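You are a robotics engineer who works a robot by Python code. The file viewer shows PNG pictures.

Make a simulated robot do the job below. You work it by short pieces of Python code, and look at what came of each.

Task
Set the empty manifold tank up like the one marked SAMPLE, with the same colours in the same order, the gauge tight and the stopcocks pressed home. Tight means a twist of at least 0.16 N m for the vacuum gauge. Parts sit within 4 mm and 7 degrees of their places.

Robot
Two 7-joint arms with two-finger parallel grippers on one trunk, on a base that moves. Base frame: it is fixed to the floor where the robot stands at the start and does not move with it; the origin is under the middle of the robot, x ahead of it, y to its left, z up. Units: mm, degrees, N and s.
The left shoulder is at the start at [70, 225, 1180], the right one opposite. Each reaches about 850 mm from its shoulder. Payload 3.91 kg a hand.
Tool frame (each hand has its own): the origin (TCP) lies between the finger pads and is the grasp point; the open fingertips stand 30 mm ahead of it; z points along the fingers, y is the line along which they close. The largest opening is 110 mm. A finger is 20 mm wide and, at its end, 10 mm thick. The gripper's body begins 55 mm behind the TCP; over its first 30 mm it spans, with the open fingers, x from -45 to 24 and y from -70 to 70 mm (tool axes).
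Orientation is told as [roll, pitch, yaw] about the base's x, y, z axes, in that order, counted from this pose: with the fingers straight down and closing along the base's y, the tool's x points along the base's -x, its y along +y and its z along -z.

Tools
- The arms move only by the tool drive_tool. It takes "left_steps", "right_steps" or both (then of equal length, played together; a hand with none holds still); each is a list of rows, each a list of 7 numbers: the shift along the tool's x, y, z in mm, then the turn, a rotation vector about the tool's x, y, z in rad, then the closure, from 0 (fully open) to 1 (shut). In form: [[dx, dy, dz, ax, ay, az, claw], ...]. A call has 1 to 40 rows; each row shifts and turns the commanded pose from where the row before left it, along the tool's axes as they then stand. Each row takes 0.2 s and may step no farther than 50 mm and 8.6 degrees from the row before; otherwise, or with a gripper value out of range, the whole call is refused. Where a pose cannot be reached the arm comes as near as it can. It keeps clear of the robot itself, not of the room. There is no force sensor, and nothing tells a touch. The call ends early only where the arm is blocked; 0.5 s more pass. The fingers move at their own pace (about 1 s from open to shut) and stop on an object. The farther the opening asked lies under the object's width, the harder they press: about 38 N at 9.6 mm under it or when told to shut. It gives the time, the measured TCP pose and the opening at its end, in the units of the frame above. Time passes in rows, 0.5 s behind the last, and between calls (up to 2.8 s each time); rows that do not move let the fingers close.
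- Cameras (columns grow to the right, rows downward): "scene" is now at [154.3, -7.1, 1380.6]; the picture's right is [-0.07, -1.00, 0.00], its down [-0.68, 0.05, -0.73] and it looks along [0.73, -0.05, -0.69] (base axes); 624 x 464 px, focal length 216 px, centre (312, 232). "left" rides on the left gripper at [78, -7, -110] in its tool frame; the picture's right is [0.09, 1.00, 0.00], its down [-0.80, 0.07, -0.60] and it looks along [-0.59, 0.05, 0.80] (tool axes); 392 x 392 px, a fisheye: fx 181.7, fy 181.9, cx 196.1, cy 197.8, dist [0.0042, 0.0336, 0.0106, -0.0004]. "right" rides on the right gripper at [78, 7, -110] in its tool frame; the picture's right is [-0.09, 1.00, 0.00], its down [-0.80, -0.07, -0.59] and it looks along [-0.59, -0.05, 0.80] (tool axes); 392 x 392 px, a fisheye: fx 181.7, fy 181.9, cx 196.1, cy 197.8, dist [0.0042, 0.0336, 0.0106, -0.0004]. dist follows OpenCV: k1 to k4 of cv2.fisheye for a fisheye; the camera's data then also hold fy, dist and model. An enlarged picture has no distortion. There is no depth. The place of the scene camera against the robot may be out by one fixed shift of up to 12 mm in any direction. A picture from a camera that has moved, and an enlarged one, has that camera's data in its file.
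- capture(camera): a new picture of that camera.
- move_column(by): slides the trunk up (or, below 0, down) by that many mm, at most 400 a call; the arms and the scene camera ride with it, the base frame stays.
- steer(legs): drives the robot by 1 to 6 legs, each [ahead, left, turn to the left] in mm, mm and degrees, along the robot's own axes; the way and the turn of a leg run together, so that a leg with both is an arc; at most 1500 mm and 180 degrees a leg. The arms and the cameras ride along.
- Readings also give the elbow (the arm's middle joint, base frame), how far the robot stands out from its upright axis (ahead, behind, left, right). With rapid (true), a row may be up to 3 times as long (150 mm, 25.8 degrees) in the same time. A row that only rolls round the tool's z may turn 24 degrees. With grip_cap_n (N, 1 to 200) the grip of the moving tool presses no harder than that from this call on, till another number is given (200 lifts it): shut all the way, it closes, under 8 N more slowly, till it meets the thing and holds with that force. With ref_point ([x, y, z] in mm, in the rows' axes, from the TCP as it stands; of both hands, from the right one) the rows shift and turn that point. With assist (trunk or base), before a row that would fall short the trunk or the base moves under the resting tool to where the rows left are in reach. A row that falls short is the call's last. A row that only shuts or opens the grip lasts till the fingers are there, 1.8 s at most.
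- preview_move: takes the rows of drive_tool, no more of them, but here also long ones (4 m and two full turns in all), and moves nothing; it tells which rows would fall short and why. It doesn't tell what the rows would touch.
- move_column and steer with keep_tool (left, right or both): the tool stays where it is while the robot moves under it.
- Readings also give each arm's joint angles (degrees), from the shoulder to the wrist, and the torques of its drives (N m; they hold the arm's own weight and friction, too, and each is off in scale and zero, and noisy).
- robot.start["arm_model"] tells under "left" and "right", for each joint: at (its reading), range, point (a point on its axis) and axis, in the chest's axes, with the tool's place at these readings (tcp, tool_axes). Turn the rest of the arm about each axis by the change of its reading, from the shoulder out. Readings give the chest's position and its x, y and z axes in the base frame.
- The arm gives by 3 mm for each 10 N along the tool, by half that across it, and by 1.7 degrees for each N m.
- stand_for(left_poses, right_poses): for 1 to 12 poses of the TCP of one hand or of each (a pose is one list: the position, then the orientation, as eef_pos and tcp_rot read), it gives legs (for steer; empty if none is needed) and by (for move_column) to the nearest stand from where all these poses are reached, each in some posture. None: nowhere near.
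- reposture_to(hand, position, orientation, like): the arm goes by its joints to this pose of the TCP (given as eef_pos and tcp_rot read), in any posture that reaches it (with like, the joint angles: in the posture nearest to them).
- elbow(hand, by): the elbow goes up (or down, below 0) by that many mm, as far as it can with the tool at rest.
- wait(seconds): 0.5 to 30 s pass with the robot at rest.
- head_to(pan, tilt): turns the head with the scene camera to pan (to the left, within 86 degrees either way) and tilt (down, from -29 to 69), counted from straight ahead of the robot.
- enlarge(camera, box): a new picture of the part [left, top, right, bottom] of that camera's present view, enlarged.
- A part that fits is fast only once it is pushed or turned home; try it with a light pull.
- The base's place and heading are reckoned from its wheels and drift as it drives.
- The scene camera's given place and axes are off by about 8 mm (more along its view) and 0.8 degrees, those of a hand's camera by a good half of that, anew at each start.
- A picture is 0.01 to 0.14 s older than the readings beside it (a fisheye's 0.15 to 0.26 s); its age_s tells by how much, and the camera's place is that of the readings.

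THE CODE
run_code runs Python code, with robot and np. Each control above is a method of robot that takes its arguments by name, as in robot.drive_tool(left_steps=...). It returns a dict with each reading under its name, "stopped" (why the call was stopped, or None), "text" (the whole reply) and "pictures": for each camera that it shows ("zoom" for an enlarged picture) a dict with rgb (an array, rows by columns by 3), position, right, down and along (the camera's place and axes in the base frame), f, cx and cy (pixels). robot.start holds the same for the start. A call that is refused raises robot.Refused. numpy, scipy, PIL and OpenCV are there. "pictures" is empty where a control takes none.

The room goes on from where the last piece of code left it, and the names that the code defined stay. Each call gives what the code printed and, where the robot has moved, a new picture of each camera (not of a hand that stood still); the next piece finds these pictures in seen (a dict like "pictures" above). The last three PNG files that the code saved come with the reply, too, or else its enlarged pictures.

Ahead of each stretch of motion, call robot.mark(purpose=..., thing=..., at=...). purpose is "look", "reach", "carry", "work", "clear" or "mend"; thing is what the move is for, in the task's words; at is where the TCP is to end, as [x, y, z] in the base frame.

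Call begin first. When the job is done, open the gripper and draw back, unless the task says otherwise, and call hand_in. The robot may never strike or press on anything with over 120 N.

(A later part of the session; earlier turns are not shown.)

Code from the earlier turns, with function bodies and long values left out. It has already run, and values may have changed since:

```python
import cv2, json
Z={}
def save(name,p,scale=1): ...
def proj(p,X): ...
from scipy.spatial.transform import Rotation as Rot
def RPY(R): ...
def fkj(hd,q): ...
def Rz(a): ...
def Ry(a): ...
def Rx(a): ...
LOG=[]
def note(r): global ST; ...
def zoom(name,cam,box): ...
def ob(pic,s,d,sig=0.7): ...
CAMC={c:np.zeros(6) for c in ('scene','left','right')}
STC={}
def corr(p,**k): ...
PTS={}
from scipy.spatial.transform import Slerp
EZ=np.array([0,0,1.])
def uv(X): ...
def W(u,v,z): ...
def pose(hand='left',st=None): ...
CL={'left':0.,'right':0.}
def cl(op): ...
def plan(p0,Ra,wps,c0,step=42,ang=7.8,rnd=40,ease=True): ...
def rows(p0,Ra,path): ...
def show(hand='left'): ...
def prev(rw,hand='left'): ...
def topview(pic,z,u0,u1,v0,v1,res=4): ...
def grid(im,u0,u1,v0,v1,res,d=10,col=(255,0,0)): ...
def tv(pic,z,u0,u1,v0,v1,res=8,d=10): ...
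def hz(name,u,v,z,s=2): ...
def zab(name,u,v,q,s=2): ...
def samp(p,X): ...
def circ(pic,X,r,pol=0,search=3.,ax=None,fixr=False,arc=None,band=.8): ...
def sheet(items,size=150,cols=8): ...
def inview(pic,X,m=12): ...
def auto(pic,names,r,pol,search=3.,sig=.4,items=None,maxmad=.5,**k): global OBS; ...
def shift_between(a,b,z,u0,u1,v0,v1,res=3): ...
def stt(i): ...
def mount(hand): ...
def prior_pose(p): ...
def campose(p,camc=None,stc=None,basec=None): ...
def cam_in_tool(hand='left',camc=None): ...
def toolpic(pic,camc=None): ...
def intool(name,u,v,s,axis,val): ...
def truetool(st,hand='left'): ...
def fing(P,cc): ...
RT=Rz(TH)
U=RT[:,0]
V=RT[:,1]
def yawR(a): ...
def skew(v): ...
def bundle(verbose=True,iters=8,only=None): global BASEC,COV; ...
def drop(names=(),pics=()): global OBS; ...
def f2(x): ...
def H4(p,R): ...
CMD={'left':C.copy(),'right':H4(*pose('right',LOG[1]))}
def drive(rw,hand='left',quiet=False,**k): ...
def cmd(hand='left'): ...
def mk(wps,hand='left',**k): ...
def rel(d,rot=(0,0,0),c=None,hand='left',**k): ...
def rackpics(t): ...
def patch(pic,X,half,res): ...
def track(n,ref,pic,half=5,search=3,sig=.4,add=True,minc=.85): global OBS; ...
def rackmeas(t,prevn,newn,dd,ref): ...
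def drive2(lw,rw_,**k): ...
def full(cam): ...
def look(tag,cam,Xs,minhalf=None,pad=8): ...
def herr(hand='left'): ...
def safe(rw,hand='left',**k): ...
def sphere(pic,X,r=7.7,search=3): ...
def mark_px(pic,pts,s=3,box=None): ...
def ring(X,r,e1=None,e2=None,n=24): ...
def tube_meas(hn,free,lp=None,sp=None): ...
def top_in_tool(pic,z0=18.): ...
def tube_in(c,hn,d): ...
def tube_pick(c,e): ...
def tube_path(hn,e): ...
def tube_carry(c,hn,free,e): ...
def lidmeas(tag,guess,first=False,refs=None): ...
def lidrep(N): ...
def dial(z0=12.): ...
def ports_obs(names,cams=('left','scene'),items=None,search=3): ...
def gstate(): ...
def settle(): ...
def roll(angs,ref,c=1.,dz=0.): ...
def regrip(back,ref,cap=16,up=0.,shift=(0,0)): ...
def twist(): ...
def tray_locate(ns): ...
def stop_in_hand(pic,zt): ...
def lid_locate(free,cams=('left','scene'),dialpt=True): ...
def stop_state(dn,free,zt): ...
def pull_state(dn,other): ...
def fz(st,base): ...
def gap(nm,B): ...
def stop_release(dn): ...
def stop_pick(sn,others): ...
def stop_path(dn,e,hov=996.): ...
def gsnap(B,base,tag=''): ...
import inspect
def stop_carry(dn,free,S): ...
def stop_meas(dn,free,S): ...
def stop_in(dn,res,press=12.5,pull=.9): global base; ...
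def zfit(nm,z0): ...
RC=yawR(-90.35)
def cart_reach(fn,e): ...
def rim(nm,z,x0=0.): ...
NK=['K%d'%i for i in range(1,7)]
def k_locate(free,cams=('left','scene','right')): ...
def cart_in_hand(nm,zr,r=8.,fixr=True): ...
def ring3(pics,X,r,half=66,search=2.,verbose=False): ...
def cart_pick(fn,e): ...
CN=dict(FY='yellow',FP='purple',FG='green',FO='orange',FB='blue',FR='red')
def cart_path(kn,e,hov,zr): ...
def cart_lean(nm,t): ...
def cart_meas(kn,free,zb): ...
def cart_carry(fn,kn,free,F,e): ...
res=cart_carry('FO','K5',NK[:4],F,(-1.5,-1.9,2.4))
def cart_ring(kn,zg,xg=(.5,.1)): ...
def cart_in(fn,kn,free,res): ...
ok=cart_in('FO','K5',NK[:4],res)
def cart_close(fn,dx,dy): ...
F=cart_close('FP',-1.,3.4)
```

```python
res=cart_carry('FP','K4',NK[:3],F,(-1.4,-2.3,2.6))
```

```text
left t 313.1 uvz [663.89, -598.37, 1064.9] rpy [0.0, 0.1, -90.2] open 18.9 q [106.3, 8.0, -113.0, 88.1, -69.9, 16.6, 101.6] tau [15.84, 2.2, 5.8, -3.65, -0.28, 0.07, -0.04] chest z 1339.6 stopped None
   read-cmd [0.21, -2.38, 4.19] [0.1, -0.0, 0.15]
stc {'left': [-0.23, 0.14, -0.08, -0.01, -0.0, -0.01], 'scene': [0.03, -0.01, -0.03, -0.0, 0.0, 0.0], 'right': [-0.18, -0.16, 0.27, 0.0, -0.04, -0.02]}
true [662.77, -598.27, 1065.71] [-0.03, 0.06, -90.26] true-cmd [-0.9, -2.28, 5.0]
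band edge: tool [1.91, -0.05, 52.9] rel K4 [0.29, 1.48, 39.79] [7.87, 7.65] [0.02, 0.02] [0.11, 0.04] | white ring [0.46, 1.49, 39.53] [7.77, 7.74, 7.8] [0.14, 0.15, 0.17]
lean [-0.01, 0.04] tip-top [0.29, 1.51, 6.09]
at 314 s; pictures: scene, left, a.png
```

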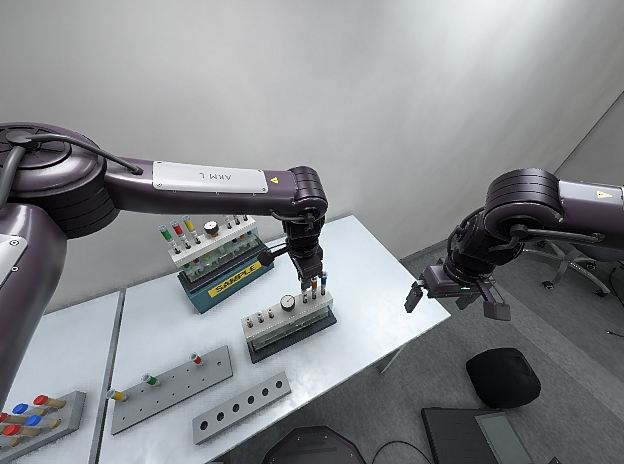

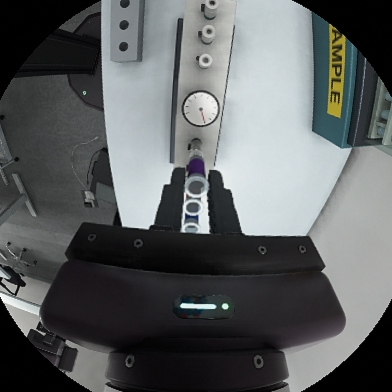

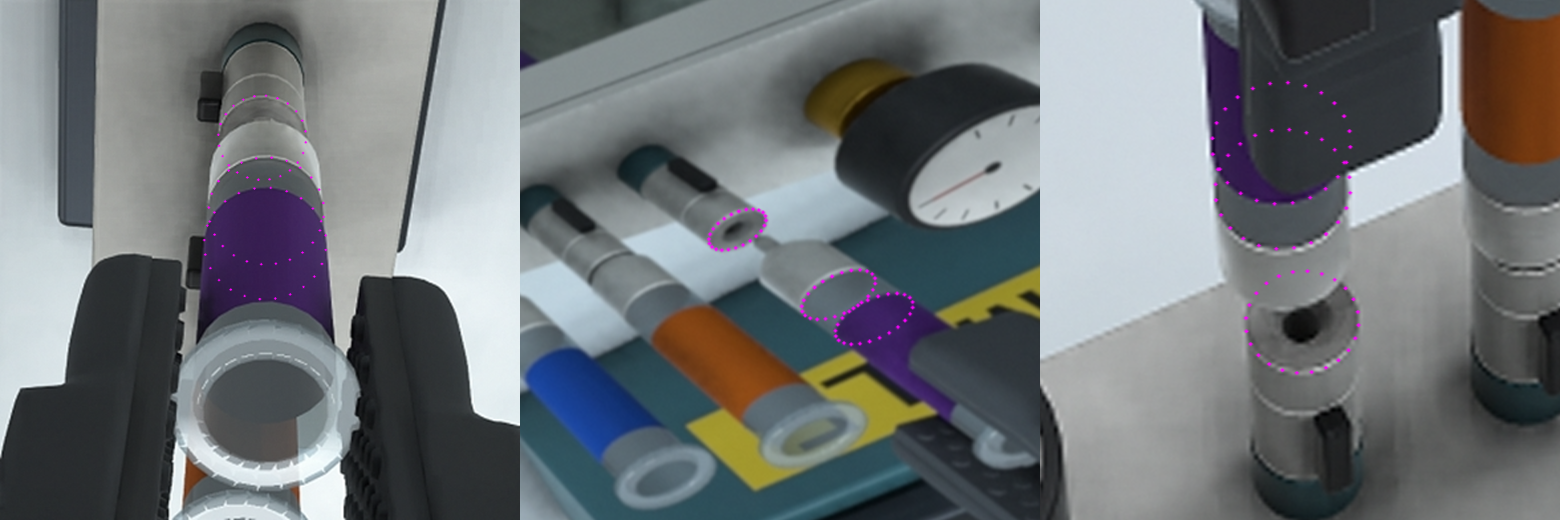

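```python
ok=cart_in('FP','K4',NK[:3],res);print(ok)
```

```text
left t 315.8 uvz [661.21, -600.2, 1051.6] rpy [0.2, -0.1, -90.2] open 18.9 q [104.7, 7.7, -113.4, 87.5, -69.0, 15.0, 101.7] tau [12.77, 1.61, 3.87, -2.65, -0.22, 0.25, -0.08] chest z 1339.5 stopped None
   read-cmd [-2.18, -2.7, 5.83] [-0.1, -0.2, 0.15]
[-1.55, 0.88, -5.45] [-0.82, 0.53, -6.29]
skip l189_kK2 K2 (np.float64(6.75), np.float64(0.47))
stc {'left': [0.33, 0.85, -0.74, -0.01, 0.02, -0.0], 'scene': [0.02, 0.01, -0.04, -0.0, 0.0, 0.01], 'right': [-0.15, -0.08, 0.23, 0.0, -0.03, -0.01]}
true [661.94, -600.01, 1052.47] [0.24, -0.07, -90.28] true-cmd [-1.45, -2.51, 6.7]
band edge: tool [2.11, -0.08, 52.84] rel K4 [-0.32, -0.18, 26.64] [7.9, 7.72] [0.01, 0.01] [0.09, 0.05] | white ring [-0.2, -0.14, 26.38] [7.73, 7.75, 7.83] [0.06, 0.14, 0.13]
True
at 317 s; pictures: scene, left, a.png
```

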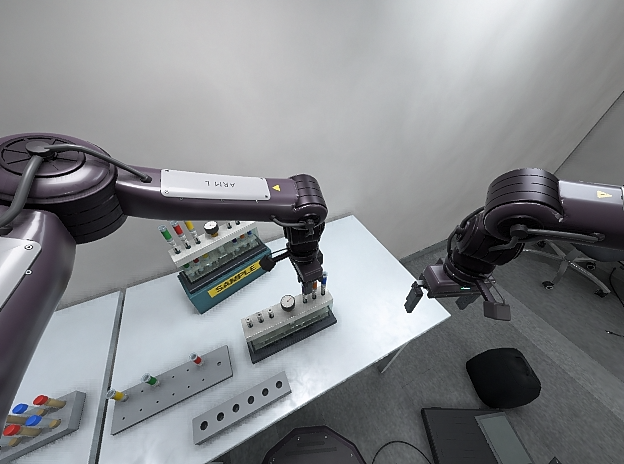

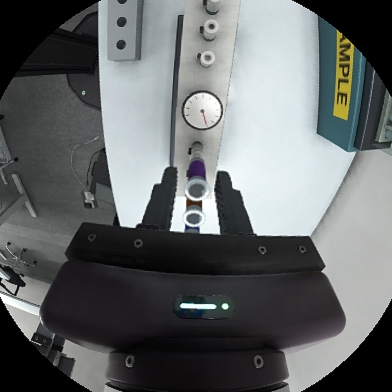

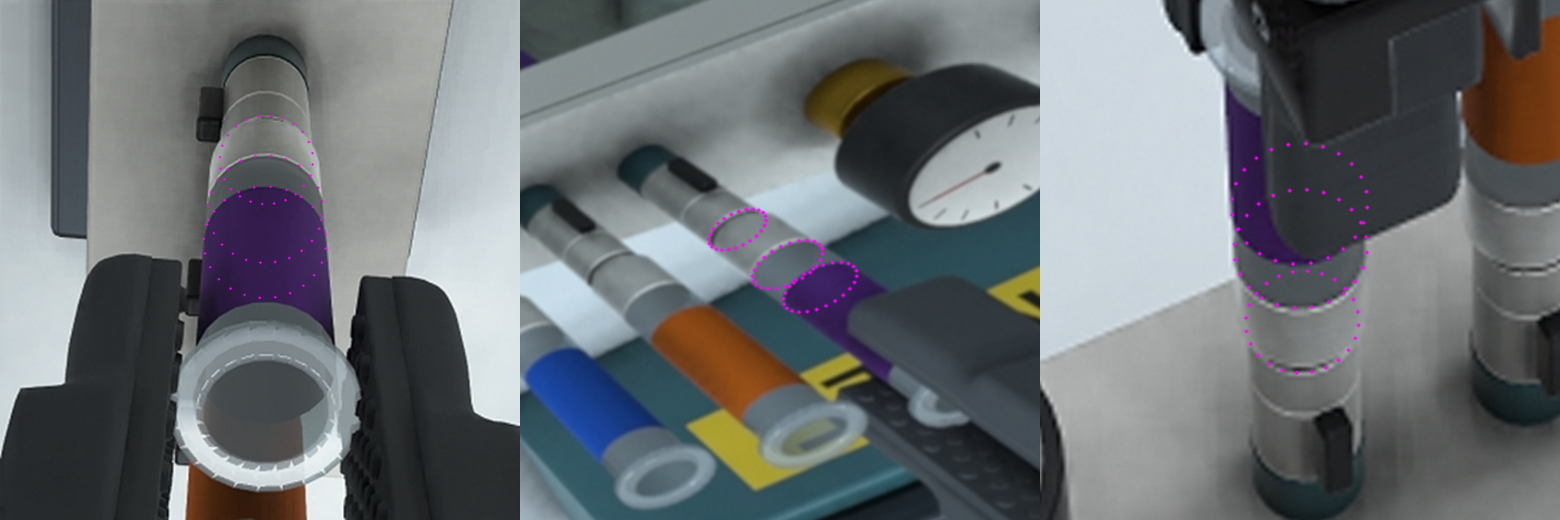

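```python
def cart_pick(fn,e):
    t=uv(PTS[fn]);g=np.r_[t[:2],891.]-e;q=uv(cmd()[0])
    robot.mark(purpose='reach',thing=CN[fn]+' cartridge',at=W(t[0],t[1],891.).tolist())
    wp=[(W(q[0],q[1]+28,q[2]+6),None,cl(32))]
    if q[1]<-480:wp+=[(W(669,-410,1036),None,cl(36))]
    wp+=[(W(g[0],g[1],935),RC,cl(40)),(W(*g),RC,cl(38))]
    if safe(mk(wp,step=40,rnd=20)) is None:return None
    settle();k=len(LOG)-1;zoom('l%d_in'%k,'left',[158,132,234,208])
    P,R=truetool(k);m=R.T@(PTS[fn]-P);c=rim('l%d_in'%k,m[2]+.8);print('by map',f2(m),'seen',f2(c['X']),round(c['r'],2),round(c['mad'],2))
    x=c['X']
    if abs(x[1])>4.5 or abs(x[0])>4 or abs(c['r']-10.35)>.4 or c['mad']>.9:save('a',Z['l%d_in'%k]['rgb'],2);return None
    on=abs(x[1])>.9 or abs(x[0])>2
    return cart_close(fn,float(x[0])*.7*on,float(x[1])*.9*on)
F=cart_pick('FY',np.array([-3.5,-1.4,3.]))
```

```text
left t 322.2 uvz [678.3, -77.65, 892.4] rpy [-0.2, -0.1, -90.0] open 37.7 q [95.5, 92.7, -132.8, 102.4, -53.5, -7.6, 29.4] tau [4.18, -1.26, 5.03, -0.64, -0.12, 0.0, -0.1] chest z 1341.0 stopped None
   read-cmd [-3.03, -0.79, 4.4] [-0.1, 0.2, 0.35]
by map [0.35, -1.02, 12.77] seen [0.55, -0.14, 13.57] 10.62 0.76
left t 324.3 uvz [678.27, -77.21, 892.7] rpy [-0.1, 0.0, -90.1] open 18.8 q [95.3, 92.9, -132.6, 102.6, -53.4, -7.8, 29.2] tau [3.79, -1.18, 4.44, -0.64, -0.01, 0.13, -0.03] chest z 1341.0 stopped None
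   read-cmd [-3.07, -0.34, 4.7] [0.0, 0.1, 0.25]
by map [-0.13, 0.22, 13.29] held [-0.02, 0.02, 14.09] 10.44 18.8
at 325 s; pictures: scene, left, a.png
```

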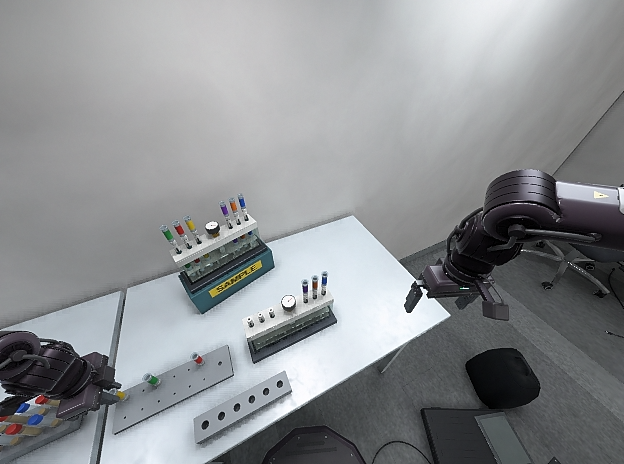

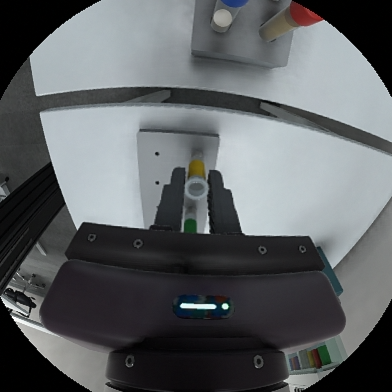

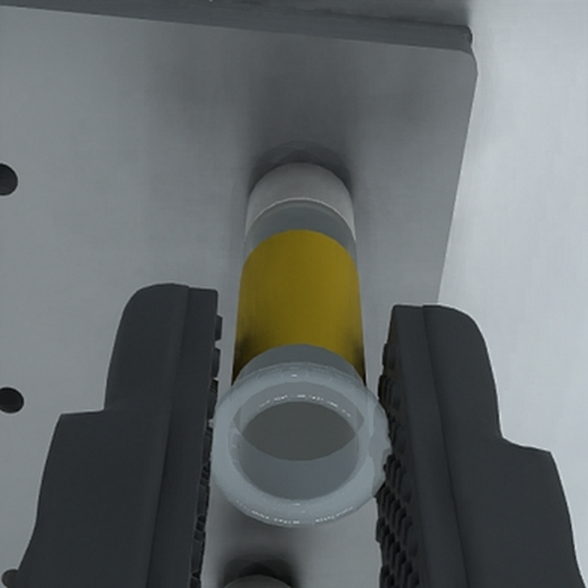

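```python
res=cart_carry('FY','K3',NK[:2],F,(-1.4,-2.5,3.2))
```

```text
left t 329.6 uvz [660.56, -493.16, 1064.1] rpy [0.0, 0.0, -90.1] open 18.8 q [108.7, 27.3, -115.1, 108.2, -69.4, 10.6, 101.3] tau [14.37, 0.17, 5.88, -3.28, -0.25, 0.14, -0.15] chest z 1342.6 stopped None
   read-cmd [-3.6, -1.84, 4.69] [-0.0, 0.0, 0.25]
stc {'left': [1.08, 0.1, 0.75, 0.0, 0.04, 0.03], 'scene': [0.03, -0.0, 0.02, -0.0, 0.01, 0.01], 'right': [-0.19, -0.26, 0.21, 0.02, -0.03, -0.02]}
true [661.49, -493.51, 1063.05] [0.05, 0.01, -90.08] true-cmd [-2.68, -2.19, 3.64]
band edge: tool [0.72, 0.2, 51.67] rel K3 [-1.02, 1.06, 37.97] [7.82, 8.1] [0.14, 0.14] [0.08, 0.03] | white ring [-0.9, 1.18, 37.88] [7.69, 9.38, 7.62] [0.19, 0.17, 0.12]
lean [0.34, 0.19] tip-top [-0.82, 1.17, 4.27]
at 330 s; pictures: scene, left, a.png
```

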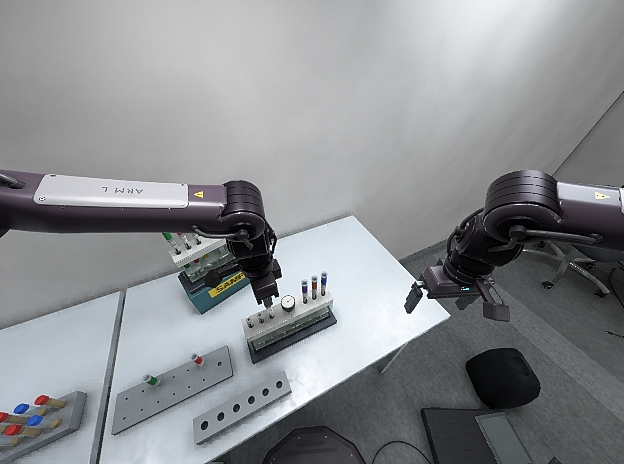

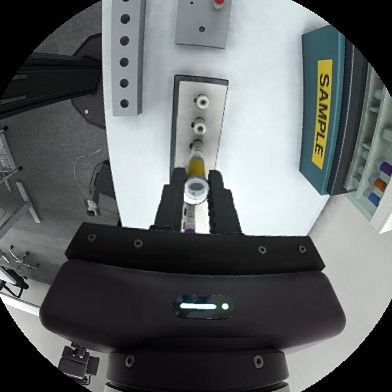

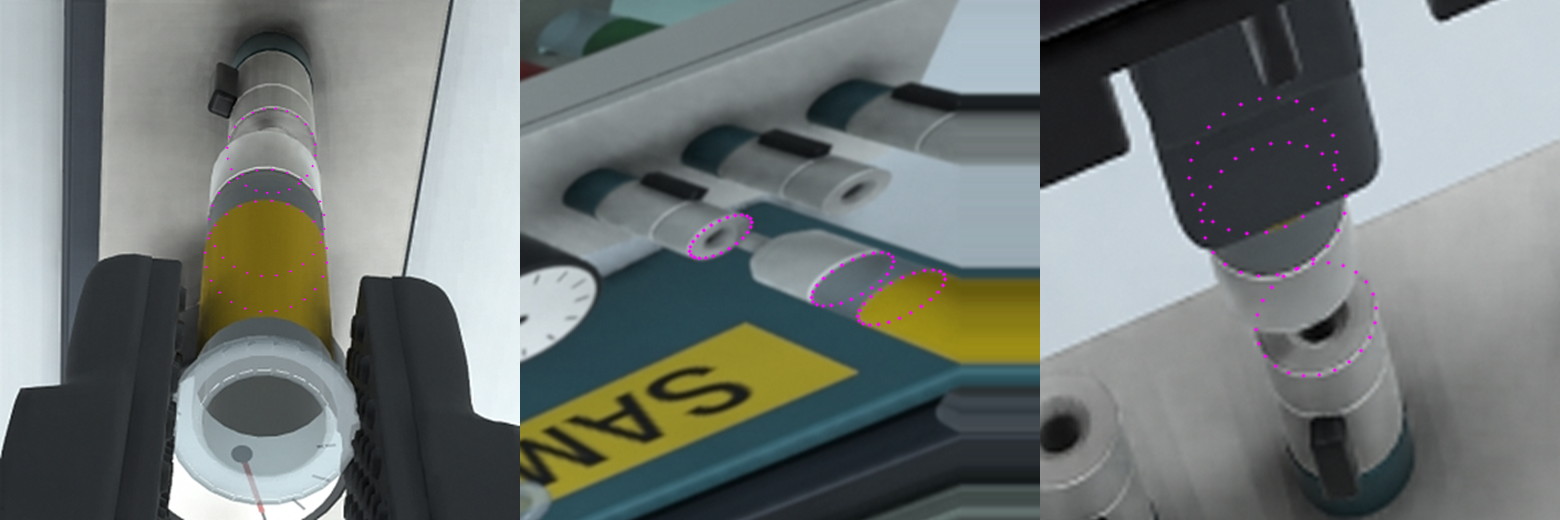

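```python
k=len(LOG)-1
a=look('lev','left',[PTS['K1'],PTS['K3']-[0,0,26]],pad=14)
b=look('lev','scene',[PTS['K1'],PTS['K3']-[0,0,26]],pad=14)
c=look('lev2','scene',[PTS['K4'],PTS['K6']-[0,0,26]],pad=14)
d_=look('lev2','left',[W(912,-430,1075),W(912,-660,1040)],pad=14)
save('a',Z[a]['rgb'],2.5);save('b',np.hstack([cv2.resize(Z[n]['rgb'],(800,int(800*464/624))) for n in (b,c)]))
```

```text
at 330 s; pictures: a.png, b.png
```

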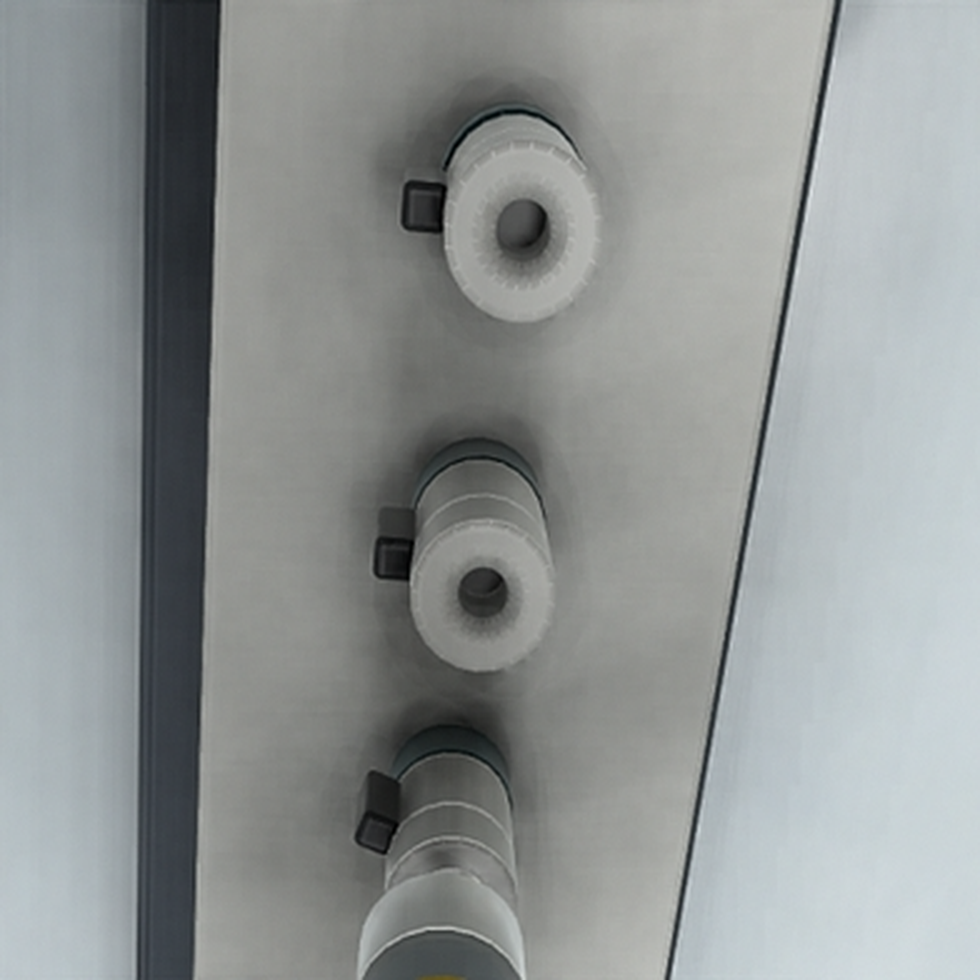

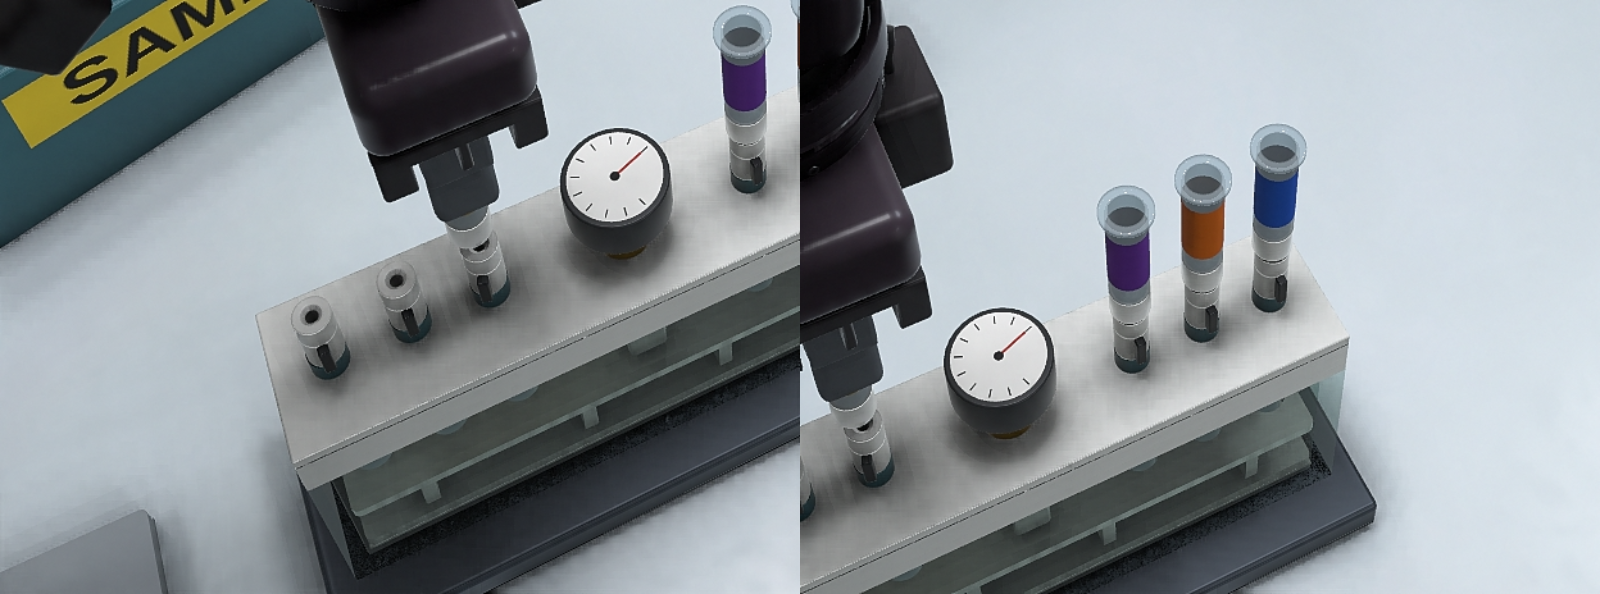

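```python
print([n for n in Z if 112<=Z[n]['st']<=145])
def crop(nm,X,mm=22,px=300):
    p=corr(nm);q=proj(p,X);s=mm/np.linalg.norm(X-p['position'])*p['f']
    M=np.array([[2*s/px,0,q[0]-s],[0,2*s/px,q[1]-s]])
    im=cv2.warpAffine(np.ascontiguousarray(p['rgb']),M,(px,px),flags=cv2.INTER_CUBIC|cv2.WARP_INVERSE_MAP)
    cv2.putText(im,nm,(4,16),0,.5,(255,0,255),1,cv2.LINE_AA);return im
def res_of(nm,X):p=corr(nm);return p['f']/np.linalg.norm(X-p['position'])
X=PTS['S4']-[0,0,14]
c=[n for n in Z if Z[n]['st']<117 and inview(n,X,20) and res_of(n,X)>1.5 and uv(corr(n)['position'])[0]<640];print(c)
X3=PTS['D3']+[0,0,12]
c3=[n for n in Z if 117<Z[n]['st']<175 and inview(n,X3,20) and res_of(n,X3)>1.5 and Z[n]['cam']!='left'];print(c3)
def grid(ims,w=5):
    ims=ims+[np.zeros_like(ims[0])]*(-len(ims)%w);return np.vstack([np.hstack(ims[i:i+w]) for i in range(0,len(ims),w)])
save('a',grid([crop(n,X,50) for n in c[:10]]));save('b',grid([crop(n,X3,40) for n in c3[:15]]))
```

```text
['l113_in', 'l115_in', 'l117_tr', 'l119_in', 'l119_pD4', 'l119_gd', 's119_pD4', 's119_gd', 'r119_t', 'l121_in', 'l123_in', 'l125_in', 'l127_tr', 'l129_in', 'l129_pD5', 'l129_gd', 's129_pD5', 's129_gd', 'r129_t', 'l131_in', 'l131_pD5', 'l131_gd', 's131_pD5', 's131_gd', 'r131_t', 'l133_in', 'l135_in', 'l137_in', 'l139_tr', 'l141_in', 'l141_pD6', 'l141_gd', 's141_pD6', 's141_gd', 'r141_t', 'l143_in', 'l143_pD6', 'l143_gd', 's143_pD6', 's143_gd', 'r143_t', 'l145_in']
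['tray', 's37_tray', 's39_tray', 's40_tray', 's41_tray', 's42_tray', 's43_tray']
['s119_pD4', 's119_gd', 's129_pD5', 's129_gd', 's131_pD5', 's131_gd', 's141_gd', 's143_gd', 's151_gd', 's162_kK1', 's162_kK4', 's162_gd', 's164_kK1', 's164_kK4', 's164_gd', 's166_kK1', 's166_kK4', 's166_gd', 's168_kK1', 's168_kK4', 's168_gd', 's170_kK1', 's170_kK4', 's170_gd', 's172_kK1', 's172_kK4', 's172_gd']
at 330 s; pictures: a.png, b.png
```

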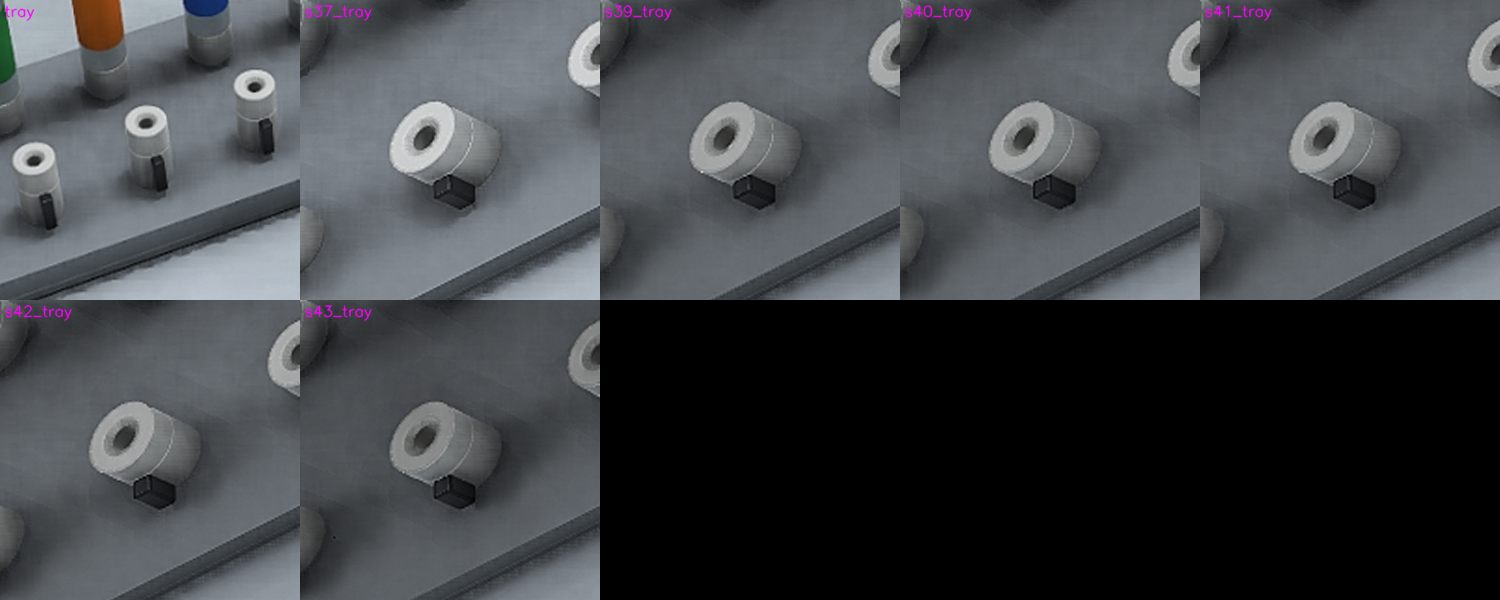

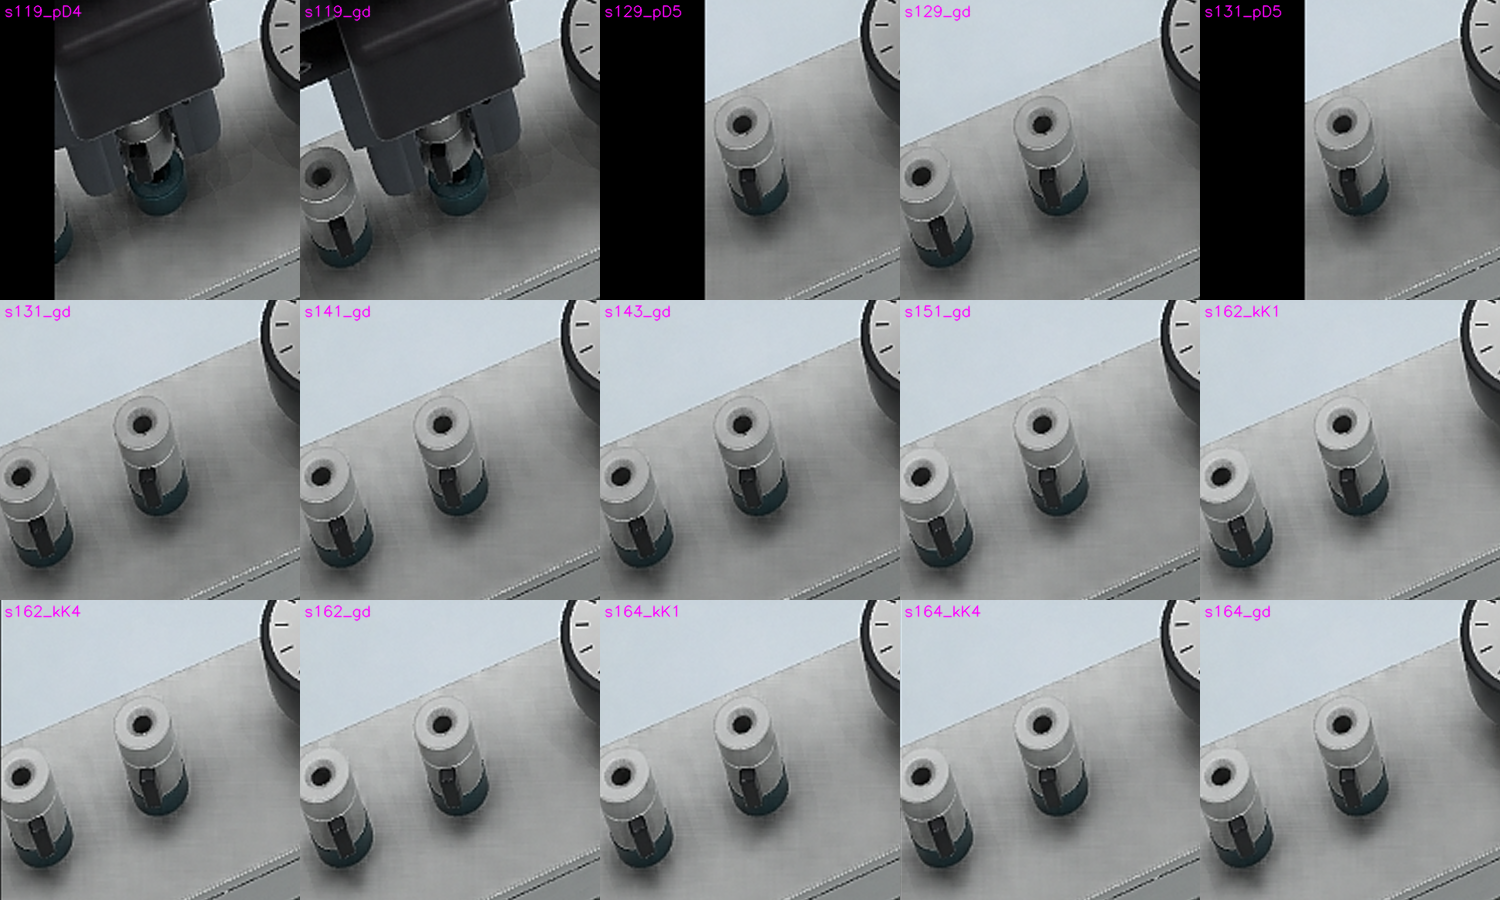

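```python
def lever_pts(D,az,g):
    ro,w,z0,z1=g;a=np.radians(az);er=-np.cos(a)*U+np.sin(a)*V;et=np.cross(EZ,er)
    return np.array([D+r*er+t*et+[0,0,z] for r in (6.6,ro) for t in (-w/2,w/2) for z in (z0,z1)])
def lever_score(p,D,az,g,dark):
    q=np.array([proj(p,X) for X in lever_pts(D,az,g)])-.5;h=cv2.convexHull((q*16).astype(np.int32))
    x0,y0=np.floor(q.min(0)-4).astype(int).clip(0);x1,y1=np.ceil(q.max(0)+4).astype(int)
    sub=dark[y0:y1,x0:x1]
    m=np.zeros(sub.shape,np.uint8);cv2.fillConvexPoly(m,h-np.array([x0,y0])*16,255,cv2.LINE_AA,4)
    return float((m/255.*(sub-.5)).sum())
def darkmap(nm,lo=45,hi=80):
    im=Z[nm]['rgb'].astype(float);v=im.mean(2);teal=np.clip((im[...,2]-im[...,0]-6)/8,0,1)
    return np.clip((hi-v)/(hi-lo),0,1)*(1-teal)
G=(10.2,3.6,2.5,14.)
def lever_az(nm,D,g=G):
    p=corr(nm);dk=darkmap(nm);azs=np.arange(-35,36,1.);s=np.array([lever_score(p,D,a,g,dk) for a in azs]);w=np.clip(s-(s.max()-.12*abs(s.max())),0,None);return float((w*azs).sum()/w.sum())
for nm,ids in ((b,(1,2,3)),(c,(4,5,6)),(a,(1,2,3)),('l162_kK4',(4,5)),('l162_in',(6,))):
    if not isinstance(nm,str):nm='s%d_lev2'%k
    print(nm,[(i,round(lever_az(nm,PTS['D%d'%i]),1)) for i in ids])
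ims=[]
for nm,i in ((a,1),(a,2),(a,3),(b,2),(b,3)):
    D=PTS['D%d'%i];az=lever_az(nm,D);ims.append(cv2.resize(mark_px(nm,lever_pts(D,az,G),4,(D+[0,0,12],420 if nm==a else 300)),(310,310)))
save('a',np.hstack(ims))
print([n for n in Z if Z[n]['st']<1][:60])
e=look('smp','scene',[W(880,-150,1070),W(900,-330,1070)],pad=30);save('b',Z[e]['rgb'],1.5)
```

```text
s196_lev [(1, -1.1), (2, 1.1), (3, 23.1)]
s196_lev2 [(4, -0.6), (5, -0.0), (6, 0.0)]
l196_lev [(1, -5.2), (2, -1.6), (3, 18.2)]
l162_kK4 [(4, -3.1), (5, -1.3)]
l162_in [(6, -0.7)]
['sample_top', 'sample_bot', 'tank', 'L1', 'R1', 'L2', 'parts', 'wide', 'plinth', 'lidrack', 'tray', 'floor', 'floorR', 'f0scene', 'f0right', 'f0left', 's1_tank', 'l1_tank', 'l1_lid', 's1_lid', 's1_tray', 's1_tubes', 'l1_tray', 'r1_tank', 'r1_tubes', 's1_rackn', 's1_rackf', 'l1_rackn', 'l1_rackf', 's1_tankl', 's1_tankr']
at 330 s; pictures: a.png, b.png
```

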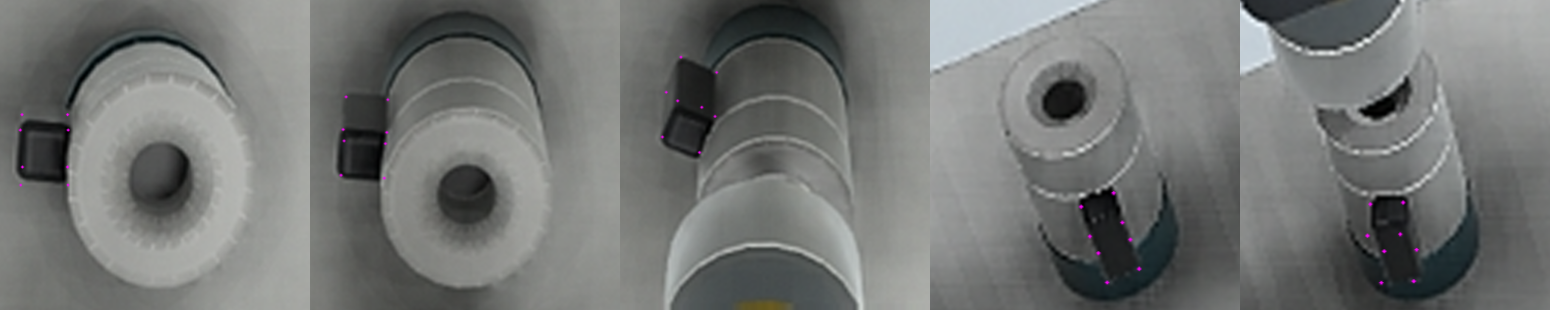

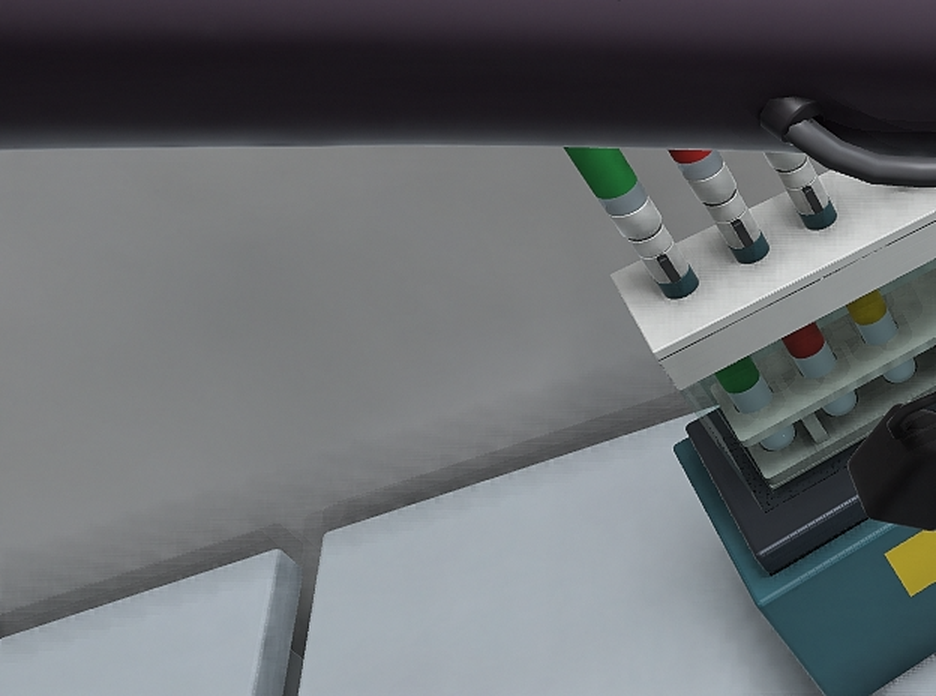

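```python
pr,Rr=cmd('right');print(f2(uv(pr)),f2(RPY(RT.T@Rr)),f2(uv(pose('right')[0])),ST['right_joint angles'],'camc',f2(CAMC['right']),f2(CAMC['left']))
print('tool axes in uv',np.round(RT.T@Rr,2).tolist())
RR0=yawR(89.65-11);RR1=yawR(89.65+10.5);print(f2(RT.T@RR0[:,0]),f2(RT.T@RR1[:,0]))
K3=uv(PTS['K3'])
sl=Slerp([0,1],Rot.from_matrix([Rr,RR0]))
wr=[(W(555,-610,1095),sl(.7).as_matrix(),cl(50)),(W(K3[0]-4,K3[1]-4,1048),RR0,cl(32)),(W(K3[0],K3[1],1016),RR0,cl(32))]
rw_r=mk(wr,'right',step=36,rnd=25)
q=uv(cmd()[0]);rw_l=mk([(W(q[0],q[1]+6,q[2]+14),None,None),(W(664,-340,1078),None,None)],step=34,rnd=12)
print(len(rw_r),len(rw_l));n=len(rw_r);rw_l=rw_l+[[0,0,0,0,0,0,1.]]*(n-len(rw_l))
print(robot.preview_move(left_steps=rw_l,right_steps=rw_r)['text'][:600])
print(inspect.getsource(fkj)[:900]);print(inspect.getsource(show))
```

```text
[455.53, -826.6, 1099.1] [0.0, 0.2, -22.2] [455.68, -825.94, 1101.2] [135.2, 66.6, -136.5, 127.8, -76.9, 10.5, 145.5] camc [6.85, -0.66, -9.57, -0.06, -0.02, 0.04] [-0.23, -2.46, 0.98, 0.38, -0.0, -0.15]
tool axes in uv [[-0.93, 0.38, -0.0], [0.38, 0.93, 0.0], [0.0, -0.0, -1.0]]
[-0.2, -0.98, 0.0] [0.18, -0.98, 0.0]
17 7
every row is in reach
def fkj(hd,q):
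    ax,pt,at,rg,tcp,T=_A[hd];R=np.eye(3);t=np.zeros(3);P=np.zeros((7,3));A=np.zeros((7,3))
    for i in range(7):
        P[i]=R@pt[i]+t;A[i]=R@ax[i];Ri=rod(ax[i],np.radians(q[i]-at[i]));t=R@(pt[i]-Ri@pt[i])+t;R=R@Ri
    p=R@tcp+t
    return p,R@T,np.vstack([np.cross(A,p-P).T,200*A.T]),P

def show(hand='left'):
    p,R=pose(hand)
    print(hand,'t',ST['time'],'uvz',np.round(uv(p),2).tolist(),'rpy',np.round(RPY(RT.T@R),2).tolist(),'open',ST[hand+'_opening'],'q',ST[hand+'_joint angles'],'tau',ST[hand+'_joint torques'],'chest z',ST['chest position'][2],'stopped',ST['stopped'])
at 330 s; pictures: scene
```

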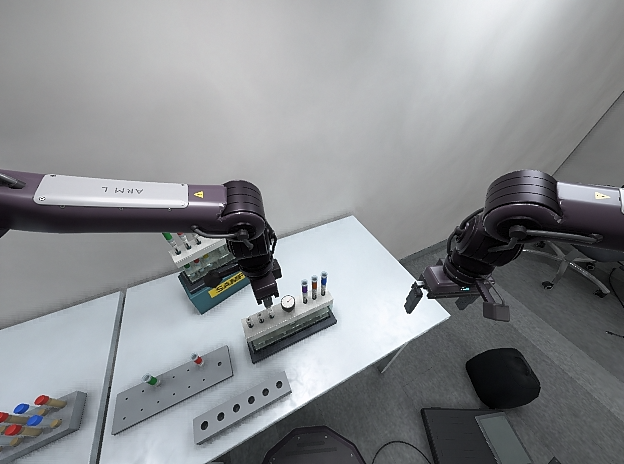

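```python
def drive2(rl,rr,**k):
    n=max(len(rl),len(rr));rl=rl+[[0,0,0,0,0,0,rl[-1][6]]]*(n-len(rl));rr=rr+[[0,0,0,0,0,0,rr[-1][6]]]*(n-len(rr))
    pr=robot.preview_move(left_steps=rl,right_steps=rr)
    if 'every row' not in pr['text']: print('NOT RUN:',pr['text']);return None
    r=note(robot.drive_tool(left_steps=rl,right_steps=rr,**k))
    for hand,rw in (('left',rl),('right',rr)):
        CL[hand]=rw[-1][6];T=CMD[hand]
        for q in rw: T=T@H4(q[:3],Rot.from_rotvec(q[3:6]).as_matrix())
        CMD[hand]=T;LOG[-1]['cmd_'+hand]=T.copy();show(hand);print('   read-cmd',f2(uv(pose(hand)[0]-T[:3,3])))
    return r
wr=[(W(555,-610,1095),sl(.7).as_matrix(),cl(50)),(W(K3[0]-4,K3[1]-2,1055),RR0,cl(32)),(W(K3[0],K3[1],1024),RR0,cl(32))]
rw_r=mk(wr,'right',step=36,rnd=25)
rw_l=mk([(W(q[0],q[1]+6,q[2]+14),None,None),(W(664,-340,1078),None,None)],step=34,rnd=12)
robot.mark(purpose='mend',thing='stopcock 3, its lever turned',at=W(K3[0],K3[1],1024).tolist())
drive2(rw_l,rw_r);settle()
k=len(LOG)-1;zoom('r%d_in'%k,'right',[150,125,242,217])
save('a',Z['r%d_in'%k]['rgb'],2)
```

```text
left t 334.6 uvz [662.46, -342.18, 1081.8] rpy [-0.1, 0.0, -90.1] open 18.8 q [118.7, 57.1, -122.2, 126.7, -74.9, 7.5, 88.4] tau [9.99, -2.79, 5.34, -2.8, -0.08, 0.01, -0.03] chest z 1342.7 stopped None
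   read-cmd [-1.54, -2.18, 3.8]
right t 334.6 uvz [661.49, -493.53, 1025.4] rpy [0.0, 0.1, 78.8] open 31.9 q [109.3, -10.7, -123.0, 83.9, -55.2, 22.2, 85.2] tau [15.76, 3.09, 6.73, -2.6, -0.23, -0.15, -0.15] chest z 1342.7 stopped None
   read-cmd [-1.27, 0.3, 1.4]
at 335 s; pictures: scene, right, left, a.png
```

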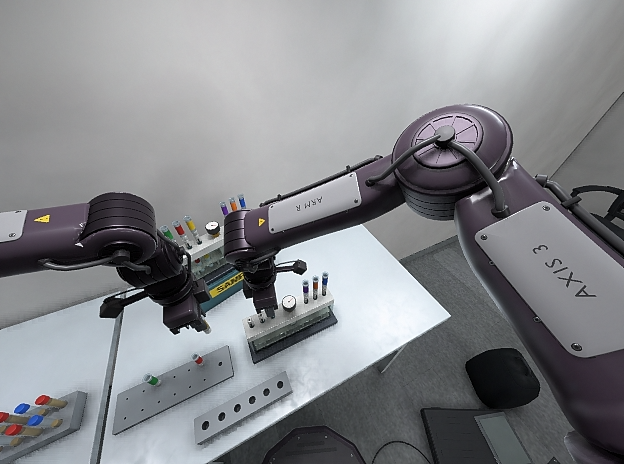

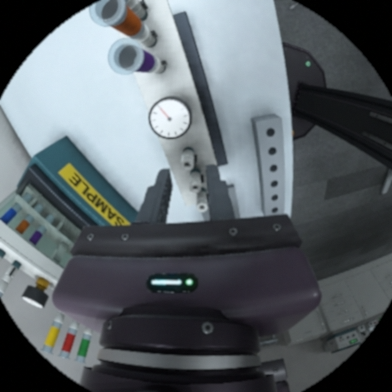

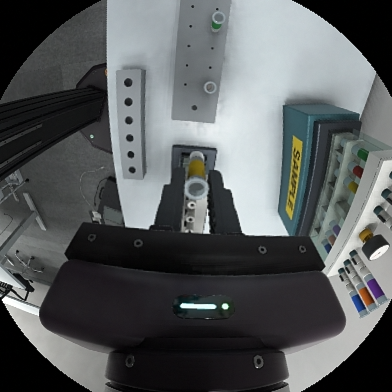

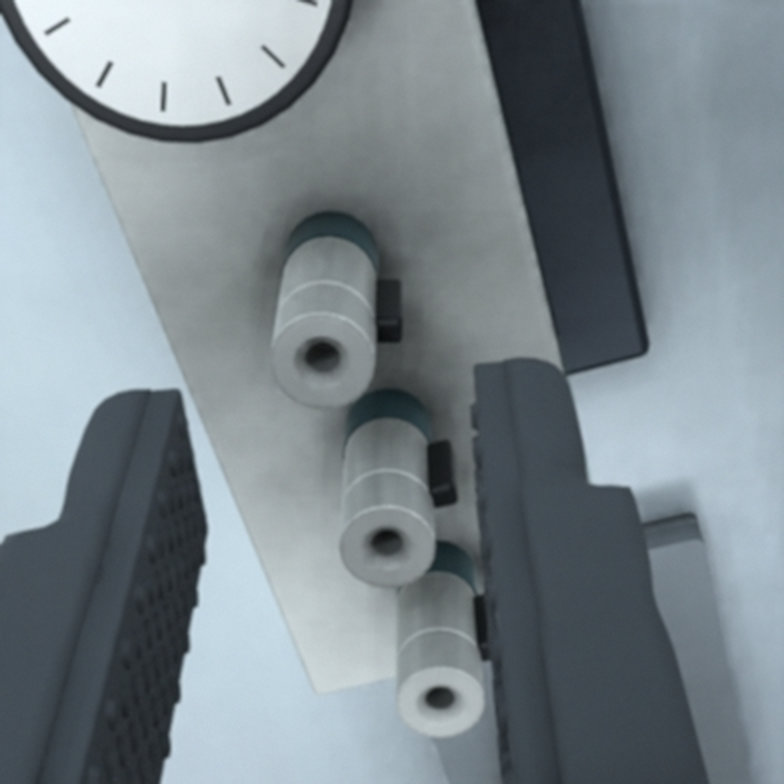

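```python
k=len(LOG)-1;nm='r%d_in'%k
auto(nm,NK[:3],6.75,0,4,sig=.4,band=.7,fixr=True,maxmad=.45)
auto(look('gd','right',[PTS['GD']],pad=26),['GD'],17.5,-1,4,sig=.3,maxmad=.35)
bundle(verbose=False,iters=5);print('camc',f2(CAMC['right']),'stc',f2(STC[('right',k)]));herr('right')
P,R=truetool(k,'right');print('K3 in tool',f2(R.T@(PTS['K3']-P)))
def fmark(nm,op,s=2):
    p=toolpic(nm);im=cv2.resize(np.ascontiguousarray(p['rgb']),None,fx=s,fy=s,interpolation=cv2.INTER_CUBIC)
    for sg in (-1,1):
        for X in [np.array([x,sg*(op/2+y),z]) for x,y,z in ((10,0,30),(10,0,20),(10,0,10),(10,0,0),(-10,0,30),(10,10,30),(10,10,6),(10,15,6))]:
            q=proj(p,X)*s-.5;cv2.circle(im,(int(q[0]*16),int(q[1]*16)),30,(255,0,255),-1,cv2.LINE_AA,4)
    return im
save('a',np.hstack([fmark(nm,31.9),fmark('l158_in' if 'l158_in' in Z else 'l172_in',33.1)]))
r3=look('rf','scene',[PTS['K3']+[0,0,15]],minhalf=26)
pts=[P+R@np.array([x,sg*(16+y),30]) for sg in (-1,1) for x in (-10,10) for y in (0,10)]+ring(PTS['K3'],6.75)
l3=look('rf','left',[PTS['K3']+[0,0,15]],minhalf=26)
save('b',np.hstack([cv2.resize(mark_px(r3,pts,2),(1008,750)),cv2.resize(mark_px(l3,pts,2),(750,750))]))
```

```text
camc [7.06, -0.26, -9.15, -0.02, -0.0, 0.01] stc [0.8, 0.55, 0.62, -0.04, -0.0, 0.05]
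true [661.31, -492.83, 1026.04] [0.05, 0.16, 78.6] true-cmd [-1.45, 1.0, 2.04]
K3 in tool [0.58, -1.67, 52.63]
at 335 s; pictures: a.png, b.png
```

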